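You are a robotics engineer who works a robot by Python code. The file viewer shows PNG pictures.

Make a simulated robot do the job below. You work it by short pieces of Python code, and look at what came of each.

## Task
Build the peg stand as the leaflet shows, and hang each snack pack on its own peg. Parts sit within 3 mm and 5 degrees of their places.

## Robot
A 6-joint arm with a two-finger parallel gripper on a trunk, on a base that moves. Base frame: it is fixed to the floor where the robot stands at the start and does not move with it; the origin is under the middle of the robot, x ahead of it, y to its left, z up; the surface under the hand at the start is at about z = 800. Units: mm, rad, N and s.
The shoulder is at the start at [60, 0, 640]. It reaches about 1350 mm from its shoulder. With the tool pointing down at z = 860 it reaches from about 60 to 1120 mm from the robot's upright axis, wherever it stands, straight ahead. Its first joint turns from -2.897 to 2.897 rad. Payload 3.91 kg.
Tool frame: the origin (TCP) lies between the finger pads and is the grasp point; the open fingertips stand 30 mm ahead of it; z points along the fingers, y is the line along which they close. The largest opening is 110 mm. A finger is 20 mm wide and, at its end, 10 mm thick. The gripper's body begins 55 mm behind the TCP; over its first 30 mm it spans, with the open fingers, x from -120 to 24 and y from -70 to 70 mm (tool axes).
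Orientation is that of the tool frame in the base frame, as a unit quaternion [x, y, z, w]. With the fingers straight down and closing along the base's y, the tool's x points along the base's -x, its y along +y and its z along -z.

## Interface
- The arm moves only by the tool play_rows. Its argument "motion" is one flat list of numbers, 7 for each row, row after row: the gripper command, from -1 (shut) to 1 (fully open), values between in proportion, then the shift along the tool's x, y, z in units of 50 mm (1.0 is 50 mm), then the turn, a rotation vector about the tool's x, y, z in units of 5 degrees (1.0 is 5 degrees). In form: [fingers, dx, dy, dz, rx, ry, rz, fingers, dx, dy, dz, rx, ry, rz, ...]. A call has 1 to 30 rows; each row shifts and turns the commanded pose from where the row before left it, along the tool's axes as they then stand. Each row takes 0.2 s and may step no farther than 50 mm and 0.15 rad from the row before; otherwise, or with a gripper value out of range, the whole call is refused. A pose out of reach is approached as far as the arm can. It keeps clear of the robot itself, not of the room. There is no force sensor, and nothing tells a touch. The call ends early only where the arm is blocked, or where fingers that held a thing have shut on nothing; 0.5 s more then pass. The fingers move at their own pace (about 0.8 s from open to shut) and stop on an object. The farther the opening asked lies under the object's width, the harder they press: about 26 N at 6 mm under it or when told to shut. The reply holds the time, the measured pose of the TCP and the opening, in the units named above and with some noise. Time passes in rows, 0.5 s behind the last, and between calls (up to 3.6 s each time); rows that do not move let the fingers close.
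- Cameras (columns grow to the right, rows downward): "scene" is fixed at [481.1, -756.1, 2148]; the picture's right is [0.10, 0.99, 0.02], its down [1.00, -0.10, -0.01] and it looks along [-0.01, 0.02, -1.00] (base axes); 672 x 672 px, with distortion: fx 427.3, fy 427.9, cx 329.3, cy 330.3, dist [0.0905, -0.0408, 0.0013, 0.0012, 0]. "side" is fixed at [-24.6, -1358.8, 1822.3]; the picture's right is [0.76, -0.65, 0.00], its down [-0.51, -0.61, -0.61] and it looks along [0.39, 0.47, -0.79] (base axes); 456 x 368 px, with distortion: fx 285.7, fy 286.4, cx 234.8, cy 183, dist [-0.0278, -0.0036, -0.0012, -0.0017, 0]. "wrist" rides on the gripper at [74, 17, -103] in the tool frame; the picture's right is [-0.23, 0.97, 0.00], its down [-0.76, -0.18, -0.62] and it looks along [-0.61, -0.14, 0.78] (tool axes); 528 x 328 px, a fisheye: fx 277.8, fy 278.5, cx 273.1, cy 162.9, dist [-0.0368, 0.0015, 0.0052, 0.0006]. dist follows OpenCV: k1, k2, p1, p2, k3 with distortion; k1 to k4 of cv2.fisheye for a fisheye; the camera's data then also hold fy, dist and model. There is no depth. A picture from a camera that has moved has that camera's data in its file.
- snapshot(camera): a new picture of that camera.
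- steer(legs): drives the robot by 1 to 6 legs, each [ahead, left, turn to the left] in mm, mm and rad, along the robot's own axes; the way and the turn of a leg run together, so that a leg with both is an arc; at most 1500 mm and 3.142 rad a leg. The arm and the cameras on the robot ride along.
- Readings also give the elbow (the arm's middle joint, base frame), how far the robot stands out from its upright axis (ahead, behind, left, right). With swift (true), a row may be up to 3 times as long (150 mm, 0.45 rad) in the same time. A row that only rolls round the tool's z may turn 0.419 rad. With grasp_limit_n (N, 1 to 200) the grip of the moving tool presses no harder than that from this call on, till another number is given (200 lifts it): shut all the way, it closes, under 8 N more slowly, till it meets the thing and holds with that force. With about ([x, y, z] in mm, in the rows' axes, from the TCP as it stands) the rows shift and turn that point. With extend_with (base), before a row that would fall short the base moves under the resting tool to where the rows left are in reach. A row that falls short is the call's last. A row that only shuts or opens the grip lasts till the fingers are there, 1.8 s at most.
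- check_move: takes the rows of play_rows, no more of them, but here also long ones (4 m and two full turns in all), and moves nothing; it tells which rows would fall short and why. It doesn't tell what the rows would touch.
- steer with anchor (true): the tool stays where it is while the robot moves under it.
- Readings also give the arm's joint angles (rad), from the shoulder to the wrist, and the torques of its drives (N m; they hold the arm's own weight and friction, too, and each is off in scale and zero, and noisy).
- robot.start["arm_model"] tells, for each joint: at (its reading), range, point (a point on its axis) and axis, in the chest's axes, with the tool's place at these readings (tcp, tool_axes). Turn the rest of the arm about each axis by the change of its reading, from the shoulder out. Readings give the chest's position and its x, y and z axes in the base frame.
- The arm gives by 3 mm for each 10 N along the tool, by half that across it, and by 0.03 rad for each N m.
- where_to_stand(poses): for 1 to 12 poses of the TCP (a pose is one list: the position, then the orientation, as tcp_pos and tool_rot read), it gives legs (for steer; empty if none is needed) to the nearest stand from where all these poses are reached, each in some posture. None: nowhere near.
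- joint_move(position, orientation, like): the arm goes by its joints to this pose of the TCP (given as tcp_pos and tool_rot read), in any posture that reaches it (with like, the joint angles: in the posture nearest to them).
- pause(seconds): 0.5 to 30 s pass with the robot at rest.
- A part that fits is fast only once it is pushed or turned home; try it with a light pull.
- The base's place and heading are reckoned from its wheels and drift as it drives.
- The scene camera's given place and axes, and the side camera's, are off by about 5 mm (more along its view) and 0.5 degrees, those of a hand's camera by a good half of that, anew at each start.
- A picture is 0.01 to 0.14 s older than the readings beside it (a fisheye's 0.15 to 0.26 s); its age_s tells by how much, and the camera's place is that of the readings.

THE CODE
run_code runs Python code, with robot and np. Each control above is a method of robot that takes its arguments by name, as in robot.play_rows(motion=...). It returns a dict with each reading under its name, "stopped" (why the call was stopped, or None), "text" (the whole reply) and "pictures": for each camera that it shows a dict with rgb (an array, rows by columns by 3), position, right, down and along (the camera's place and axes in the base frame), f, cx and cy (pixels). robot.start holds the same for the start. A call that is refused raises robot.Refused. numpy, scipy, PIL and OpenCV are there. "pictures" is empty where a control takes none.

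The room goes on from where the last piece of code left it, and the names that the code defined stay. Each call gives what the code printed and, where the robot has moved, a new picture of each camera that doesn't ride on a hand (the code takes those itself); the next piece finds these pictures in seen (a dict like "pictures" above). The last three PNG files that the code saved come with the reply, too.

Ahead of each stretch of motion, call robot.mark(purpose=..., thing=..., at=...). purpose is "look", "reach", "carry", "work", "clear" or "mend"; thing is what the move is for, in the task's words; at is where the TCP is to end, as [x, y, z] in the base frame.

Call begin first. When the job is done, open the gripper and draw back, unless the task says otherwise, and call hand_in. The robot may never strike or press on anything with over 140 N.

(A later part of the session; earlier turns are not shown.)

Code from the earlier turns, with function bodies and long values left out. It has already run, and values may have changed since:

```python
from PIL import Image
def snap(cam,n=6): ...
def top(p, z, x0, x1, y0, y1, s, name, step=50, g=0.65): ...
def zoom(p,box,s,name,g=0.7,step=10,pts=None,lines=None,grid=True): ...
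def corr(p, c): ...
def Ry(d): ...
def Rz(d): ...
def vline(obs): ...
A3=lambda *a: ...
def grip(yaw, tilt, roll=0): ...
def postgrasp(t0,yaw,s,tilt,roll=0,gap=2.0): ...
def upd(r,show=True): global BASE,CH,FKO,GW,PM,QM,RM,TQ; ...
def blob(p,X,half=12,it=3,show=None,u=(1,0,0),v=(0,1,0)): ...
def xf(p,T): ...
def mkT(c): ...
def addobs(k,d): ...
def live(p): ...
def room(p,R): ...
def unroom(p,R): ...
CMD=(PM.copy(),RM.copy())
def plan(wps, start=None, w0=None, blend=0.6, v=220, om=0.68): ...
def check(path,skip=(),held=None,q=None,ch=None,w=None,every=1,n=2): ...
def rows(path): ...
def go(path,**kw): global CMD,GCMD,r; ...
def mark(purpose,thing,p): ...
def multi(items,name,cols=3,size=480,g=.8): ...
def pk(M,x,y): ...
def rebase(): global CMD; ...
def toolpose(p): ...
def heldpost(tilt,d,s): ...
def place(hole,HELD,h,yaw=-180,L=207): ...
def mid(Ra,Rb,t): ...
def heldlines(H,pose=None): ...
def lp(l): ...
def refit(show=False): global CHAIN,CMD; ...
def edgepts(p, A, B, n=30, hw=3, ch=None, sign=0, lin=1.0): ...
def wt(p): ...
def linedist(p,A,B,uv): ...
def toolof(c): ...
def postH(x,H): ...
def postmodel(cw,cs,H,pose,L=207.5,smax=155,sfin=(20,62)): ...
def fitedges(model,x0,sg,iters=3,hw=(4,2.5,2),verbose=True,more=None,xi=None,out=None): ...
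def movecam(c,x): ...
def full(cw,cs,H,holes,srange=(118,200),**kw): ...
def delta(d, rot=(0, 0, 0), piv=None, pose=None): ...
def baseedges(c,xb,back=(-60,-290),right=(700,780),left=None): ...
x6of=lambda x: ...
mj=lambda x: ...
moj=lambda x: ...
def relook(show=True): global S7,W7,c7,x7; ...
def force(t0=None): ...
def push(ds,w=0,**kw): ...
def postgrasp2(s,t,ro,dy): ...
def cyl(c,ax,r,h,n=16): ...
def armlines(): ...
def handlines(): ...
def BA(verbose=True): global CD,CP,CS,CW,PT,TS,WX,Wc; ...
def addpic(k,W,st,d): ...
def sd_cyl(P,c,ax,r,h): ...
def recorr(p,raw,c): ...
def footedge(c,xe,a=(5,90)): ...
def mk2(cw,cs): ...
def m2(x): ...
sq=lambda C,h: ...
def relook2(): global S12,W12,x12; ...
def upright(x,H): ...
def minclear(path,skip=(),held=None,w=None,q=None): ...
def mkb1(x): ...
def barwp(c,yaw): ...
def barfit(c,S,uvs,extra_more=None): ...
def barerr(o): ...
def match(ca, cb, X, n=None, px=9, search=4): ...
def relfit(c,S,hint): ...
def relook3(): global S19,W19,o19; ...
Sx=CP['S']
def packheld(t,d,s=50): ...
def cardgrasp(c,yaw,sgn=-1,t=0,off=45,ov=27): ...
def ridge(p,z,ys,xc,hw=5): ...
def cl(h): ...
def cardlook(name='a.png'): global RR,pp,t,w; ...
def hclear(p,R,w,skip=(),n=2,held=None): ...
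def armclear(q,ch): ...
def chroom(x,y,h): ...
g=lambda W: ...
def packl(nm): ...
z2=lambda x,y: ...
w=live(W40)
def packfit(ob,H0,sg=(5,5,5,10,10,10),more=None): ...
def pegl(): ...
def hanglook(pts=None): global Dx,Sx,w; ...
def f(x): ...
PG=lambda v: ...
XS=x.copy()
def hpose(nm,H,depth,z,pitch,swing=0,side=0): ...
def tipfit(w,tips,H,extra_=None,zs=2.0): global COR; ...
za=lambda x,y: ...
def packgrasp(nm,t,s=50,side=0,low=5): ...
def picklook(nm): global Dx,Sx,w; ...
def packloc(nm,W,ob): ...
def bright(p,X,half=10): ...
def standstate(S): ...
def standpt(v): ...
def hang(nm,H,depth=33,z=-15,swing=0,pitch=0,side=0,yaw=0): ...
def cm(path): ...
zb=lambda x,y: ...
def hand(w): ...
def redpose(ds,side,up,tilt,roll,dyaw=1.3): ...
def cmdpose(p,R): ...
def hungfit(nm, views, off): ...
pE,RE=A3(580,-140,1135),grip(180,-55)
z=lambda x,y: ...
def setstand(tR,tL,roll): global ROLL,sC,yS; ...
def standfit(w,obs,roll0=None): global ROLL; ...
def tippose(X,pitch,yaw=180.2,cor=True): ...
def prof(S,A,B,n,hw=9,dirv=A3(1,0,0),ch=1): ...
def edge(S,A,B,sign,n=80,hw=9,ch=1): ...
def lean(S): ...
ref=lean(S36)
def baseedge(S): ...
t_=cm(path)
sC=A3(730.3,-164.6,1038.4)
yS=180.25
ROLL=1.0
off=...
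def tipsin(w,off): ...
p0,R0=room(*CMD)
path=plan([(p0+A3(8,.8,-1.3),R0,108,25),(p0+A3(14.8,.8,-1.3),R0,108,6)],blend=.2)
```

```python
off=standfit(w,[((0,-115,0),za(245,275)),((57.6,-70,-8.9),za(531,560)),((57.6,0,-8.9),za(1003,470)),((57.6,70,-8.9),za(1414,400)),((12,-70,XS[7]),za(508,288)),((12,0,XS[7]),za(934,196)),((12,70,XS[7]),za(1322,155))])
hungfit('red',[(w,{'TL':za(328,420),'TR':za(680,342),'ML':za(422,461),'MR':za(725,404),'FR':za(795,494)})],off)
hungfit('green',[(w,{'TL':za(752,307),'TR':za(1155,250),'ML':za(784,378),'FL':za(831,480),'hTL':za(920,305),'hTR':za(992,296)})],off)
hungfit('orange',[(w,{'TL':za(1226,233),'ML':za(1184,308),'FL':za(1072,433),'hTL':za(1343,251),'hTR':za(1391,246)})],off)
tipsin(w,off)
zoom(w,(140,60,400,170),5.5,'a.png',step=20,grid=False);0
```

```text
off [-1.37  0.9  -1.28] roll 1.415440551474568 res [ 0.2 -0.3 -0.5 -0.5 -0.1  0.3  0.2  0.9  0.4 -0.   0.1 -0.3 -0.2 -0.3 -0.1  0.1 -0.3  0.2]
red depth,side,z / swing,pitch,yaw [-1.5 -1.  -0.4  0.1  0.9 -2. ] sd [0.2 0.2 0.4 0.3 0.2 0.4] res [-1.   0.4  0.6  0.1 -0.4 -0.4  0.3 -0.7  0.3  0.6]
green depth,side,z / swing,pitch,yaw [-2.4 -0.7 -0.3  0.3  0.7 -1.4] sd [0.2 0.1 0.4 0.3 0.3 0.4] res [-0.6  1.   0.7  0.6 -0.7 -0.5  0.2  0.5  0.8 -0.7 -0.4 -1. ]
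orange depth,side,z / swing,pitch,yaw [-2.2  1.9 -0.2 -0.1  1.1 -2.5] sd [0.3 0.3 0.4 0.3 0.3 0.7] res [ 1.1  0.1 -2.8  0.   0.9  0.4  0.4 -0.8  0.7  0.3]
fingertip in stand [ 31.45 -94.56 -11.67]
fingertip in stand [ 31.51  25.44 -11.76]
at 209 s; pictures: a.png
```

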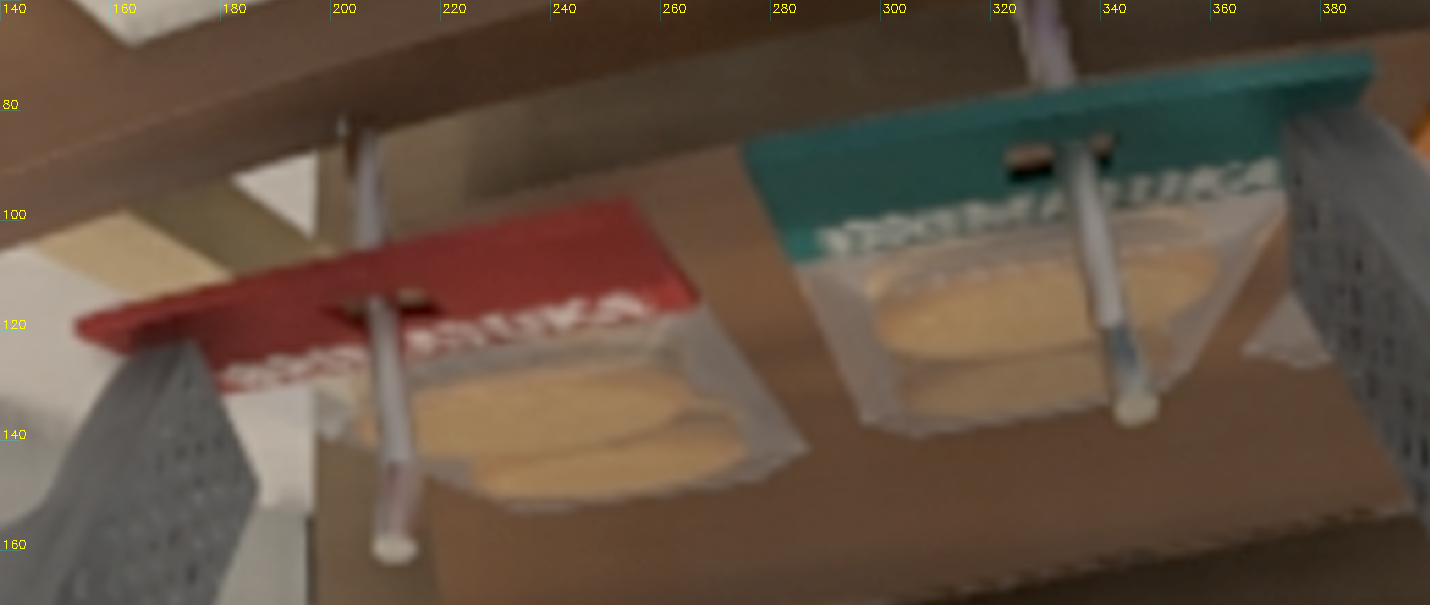

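```python
p0,R0=room(*CMD);pE=A3(570,-150,1150)
path=plan([(p0+A3(-14,0,6),R0,110,35),(p0+A3(-45,0,50),R0,110,140),(pE,RE,110,170)],blend=.4)
print(minclear(path[2:]));t_=cm(path);assert 'would fall short' not in t_
mark('clear','peg stand',pE)
go(path)
print((lean(corr(snap('scene',8),CS))-ref).round(1))
r=robot.pause(seconds=5);upd(r,False)
W69=hanglook([]);S69,D69=Sx,Dx;print((lean(Sx)-ref).round(1));standstate(Sx)
zoom(w,(150,0,420,160),5,'a.png',step=20,grid=False)
top(Sx,1034,650,760,-320,-10,4.5,'b.png',step=10)
S0=robot.start['pictures']['scene']['rgb']
Image.fromarray(np.vstack([zoom(S,(0,250,640,440),2.25,None,step=100,grid=False) for S in(S0,S69)])).save('c.png')
```

```text
(8.2, 'f1', 'greenS')
every row is in reach
t 211.8 room [ 568.9 -149.5 1144. ] err [-1.1  0.5 -6. ] [-0.65 -0.03  0.24] w 109.9 tq [  2.03 -54.18   0.78 -27.17  -0.27  -0.31   0.17] None ["joints allow a turn about the tool's z of: [4.887, -1.047]"]
[-0.4 -0.5 -0.4 -0.6 -1.4 -0.7]
[-0.4 -0.5 -0.4 -0.6 -1.4 -0.7]
tenons [ 730.45 -278.94 1038.4 ] [ 729.61  -50.27 1038.4 ] vs holes [-0.65 -0.34] [-0.89 -1.17]
card top offset 2.742593457369672 lean deg 2.70929362116336
at 217 s; pictures: scene, side, a.png, b.png, c.png
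```

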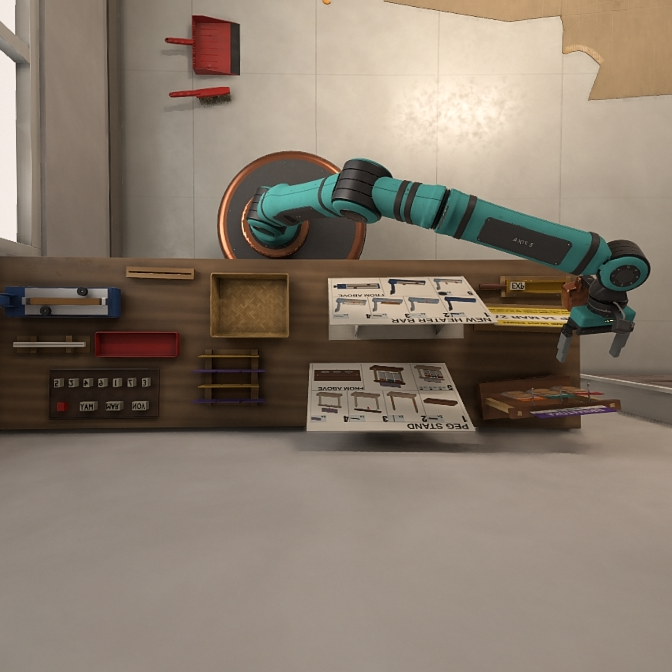

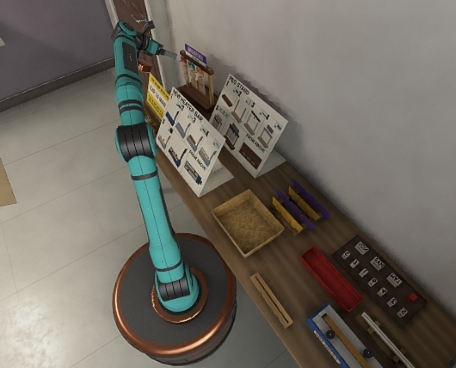

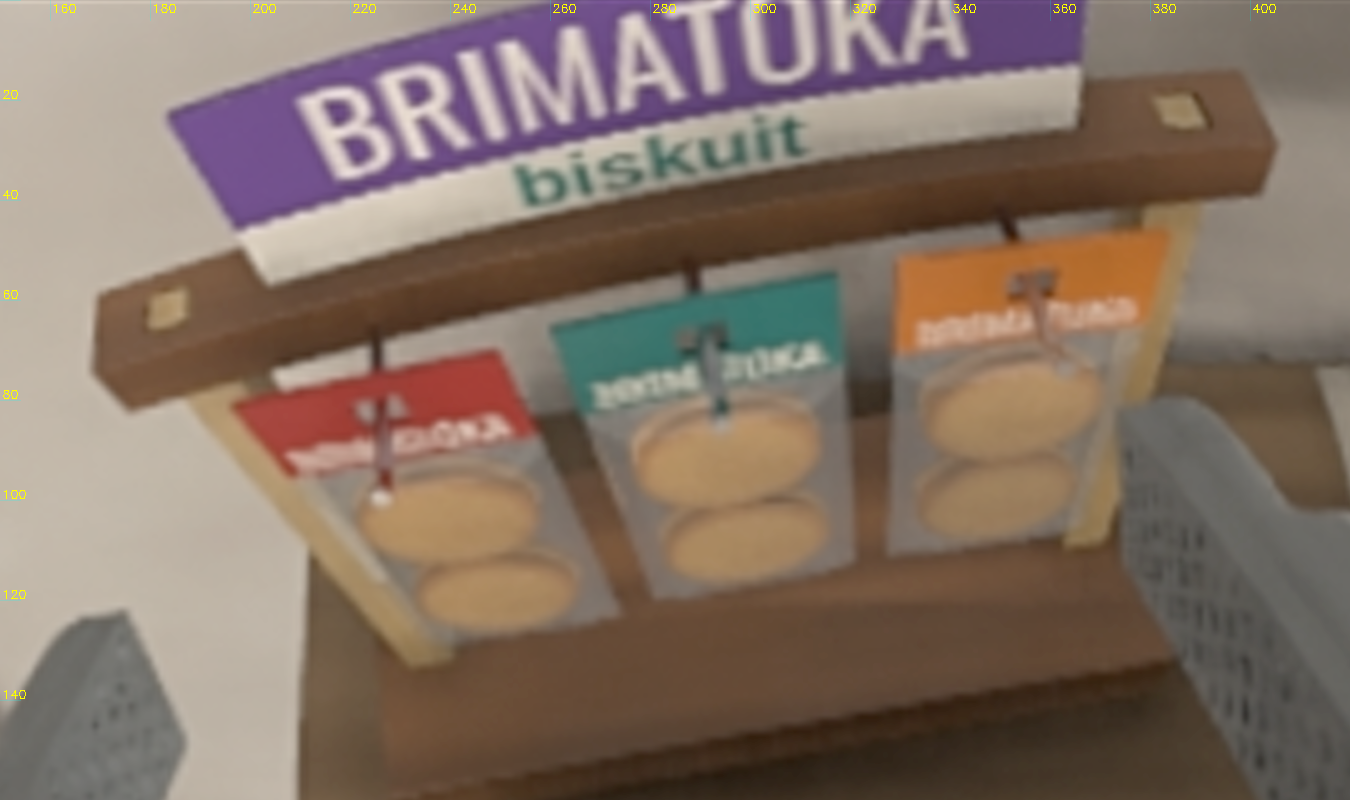

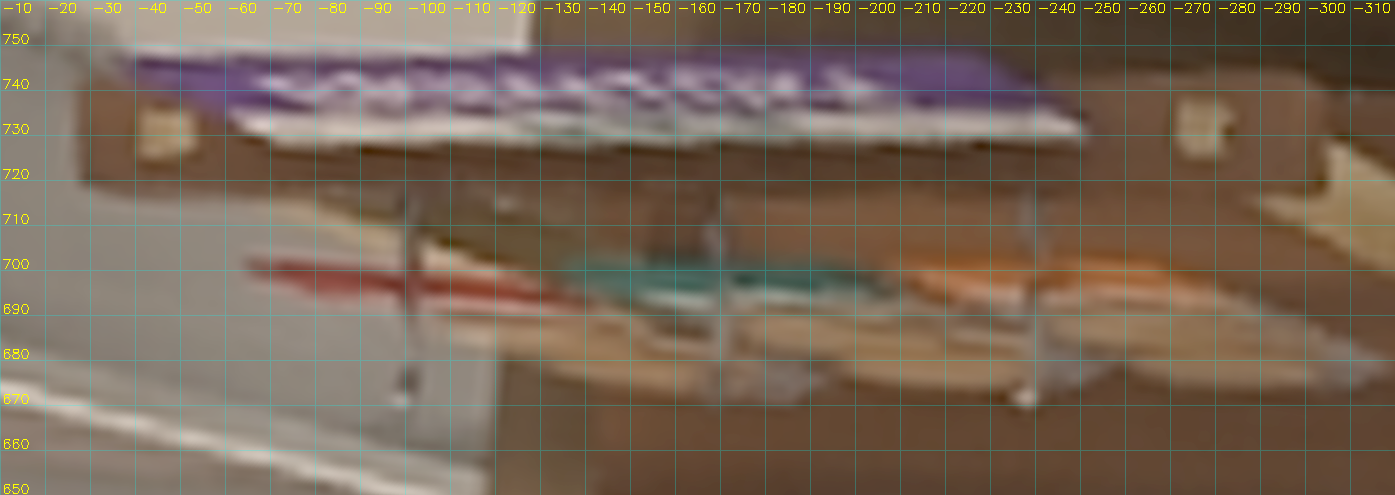

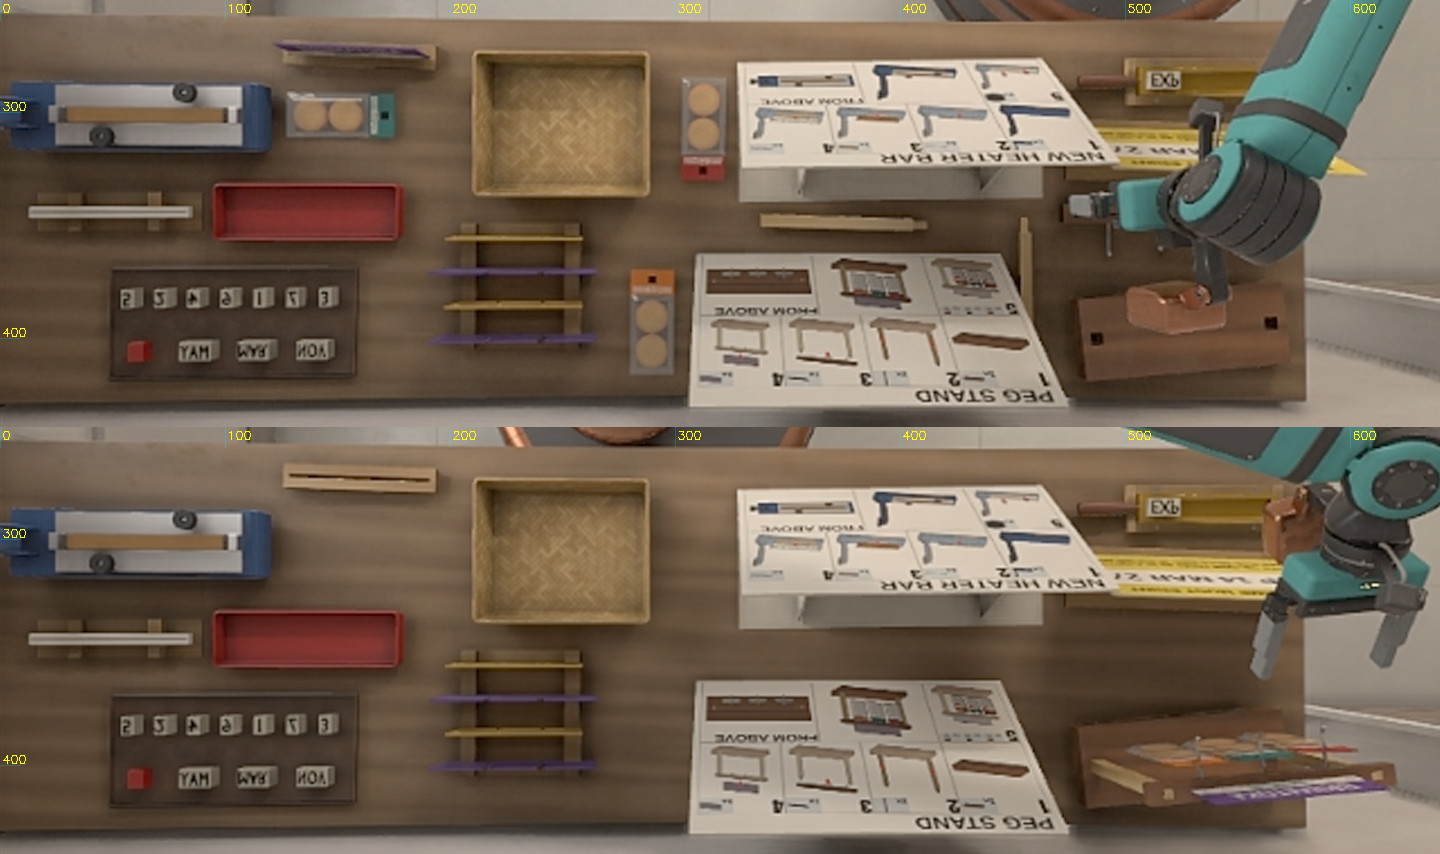

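```python
from PIL import Image
for cam,name in (("wrist","fin_w.png"),("scene","fin_s.png"),("side","fin_d.png")):
    r=robot.snapshot(camera=cam)
    p=r["pictures"][cam]
    im=Image.fromarray(np.asarray(p["rgb"]).astype(np.uint8))
    im=im.resize((im.width*2,im.height*2),Image.LANCZOS)
    im.save(name)
print(r["text"][:900])
```

```text
taken
at 217 s; pictures: fin_w.png, fin_s.png, fin_d.png
```

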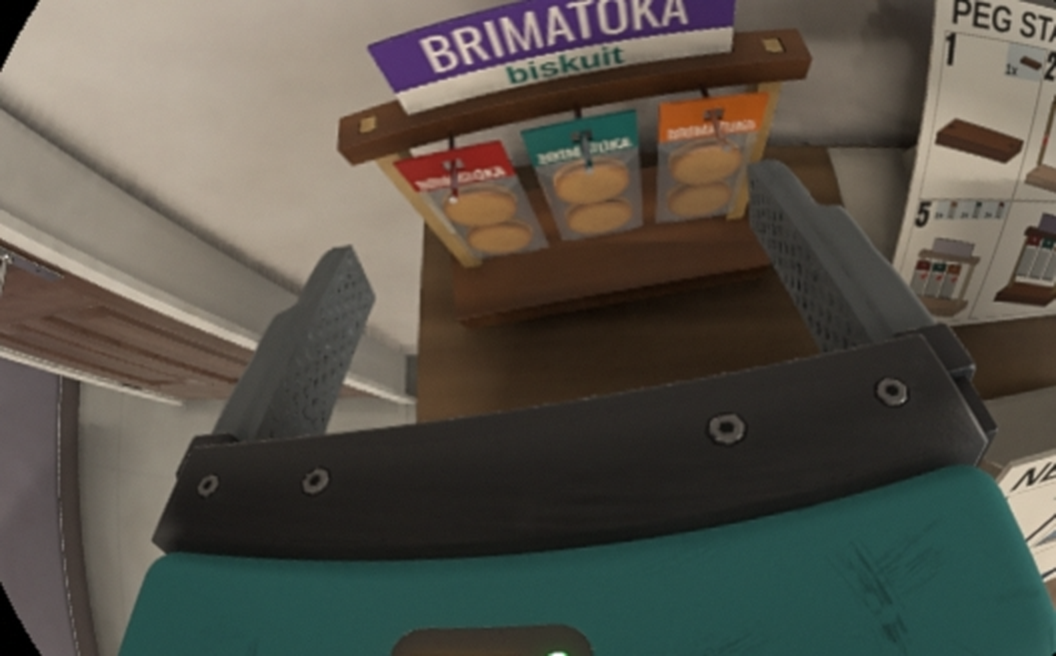

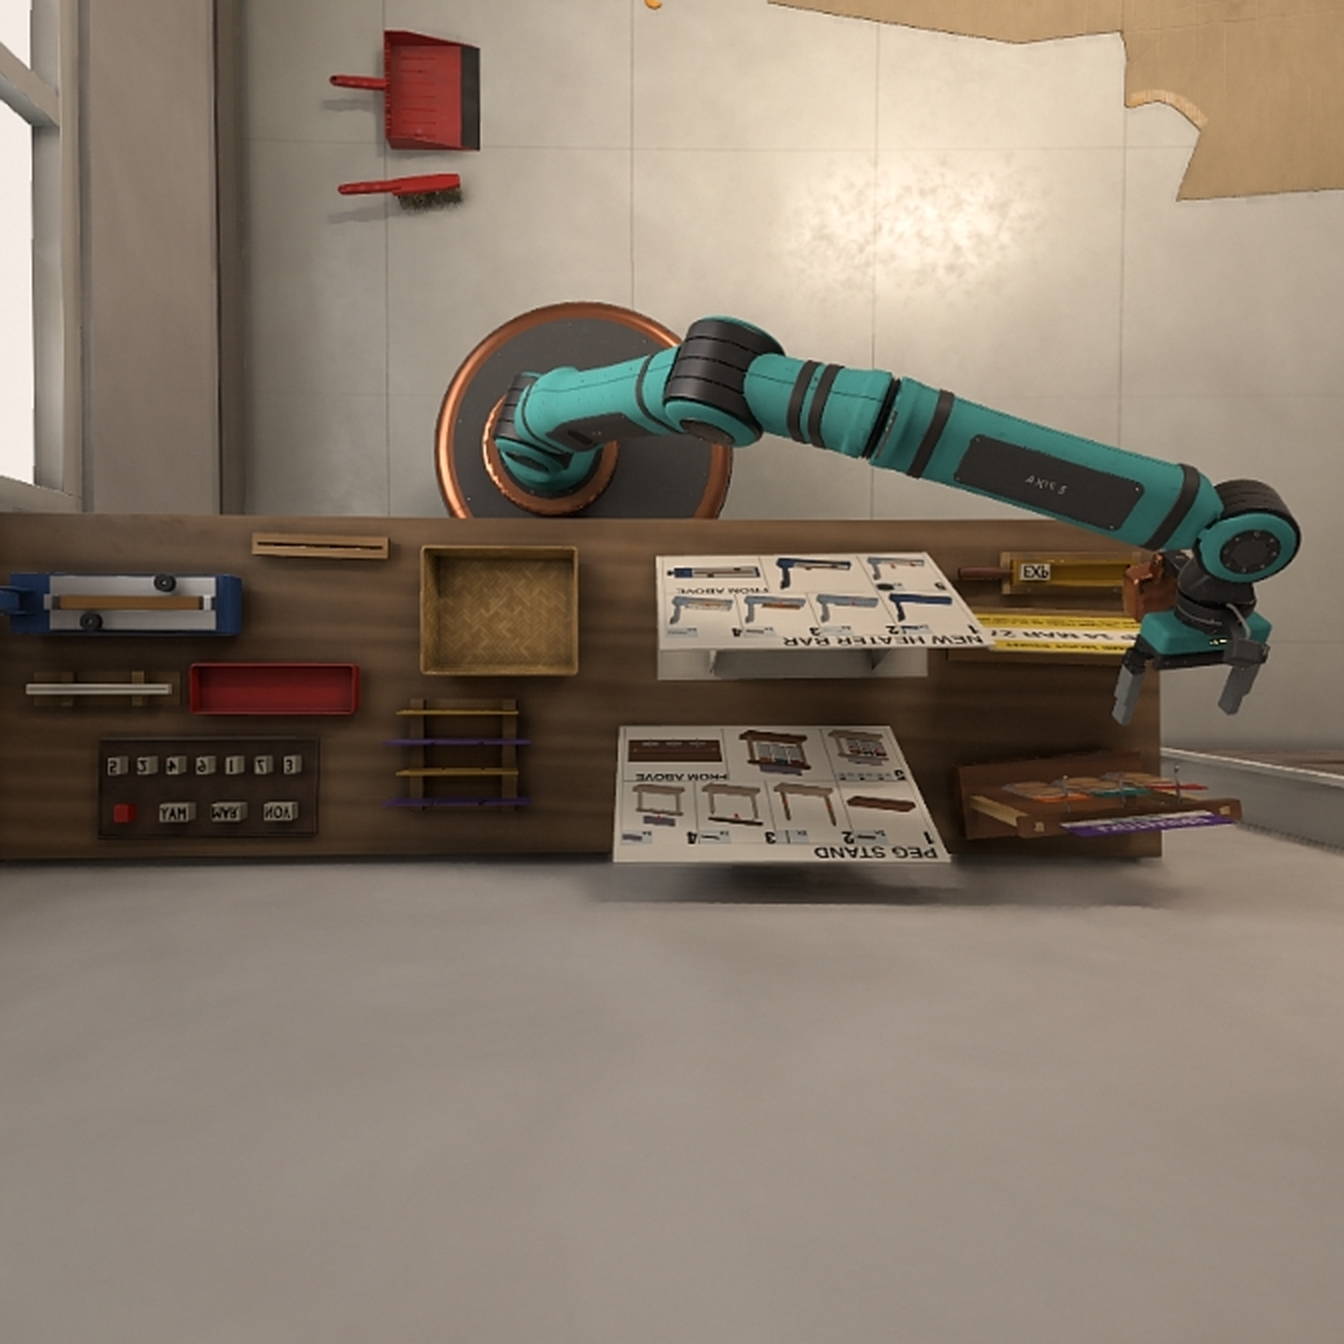

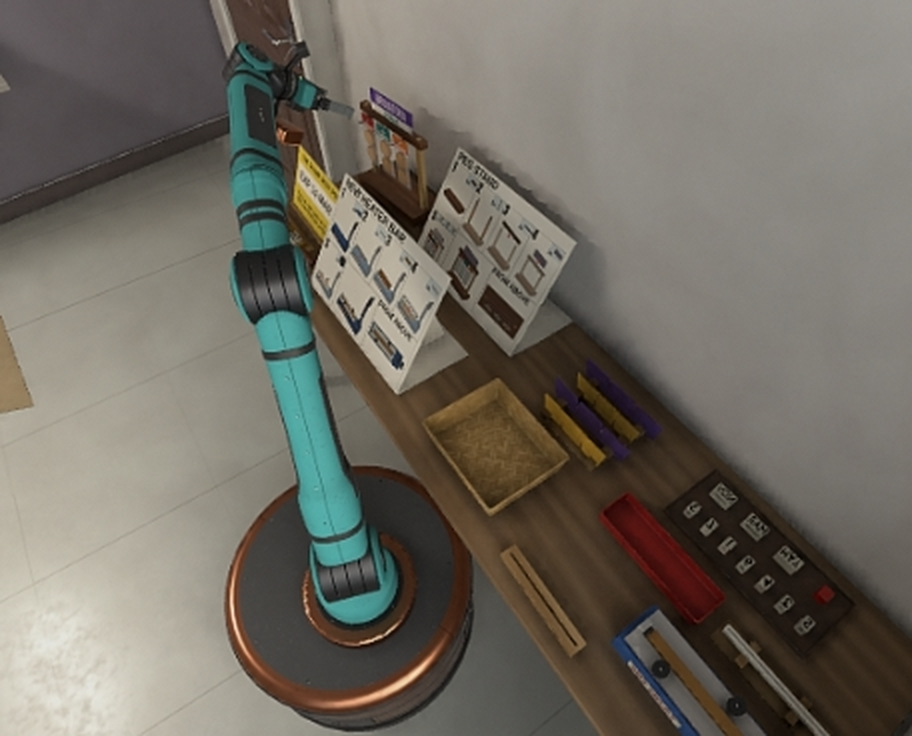

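Request:
hand_in()

```text
Handed in.
```

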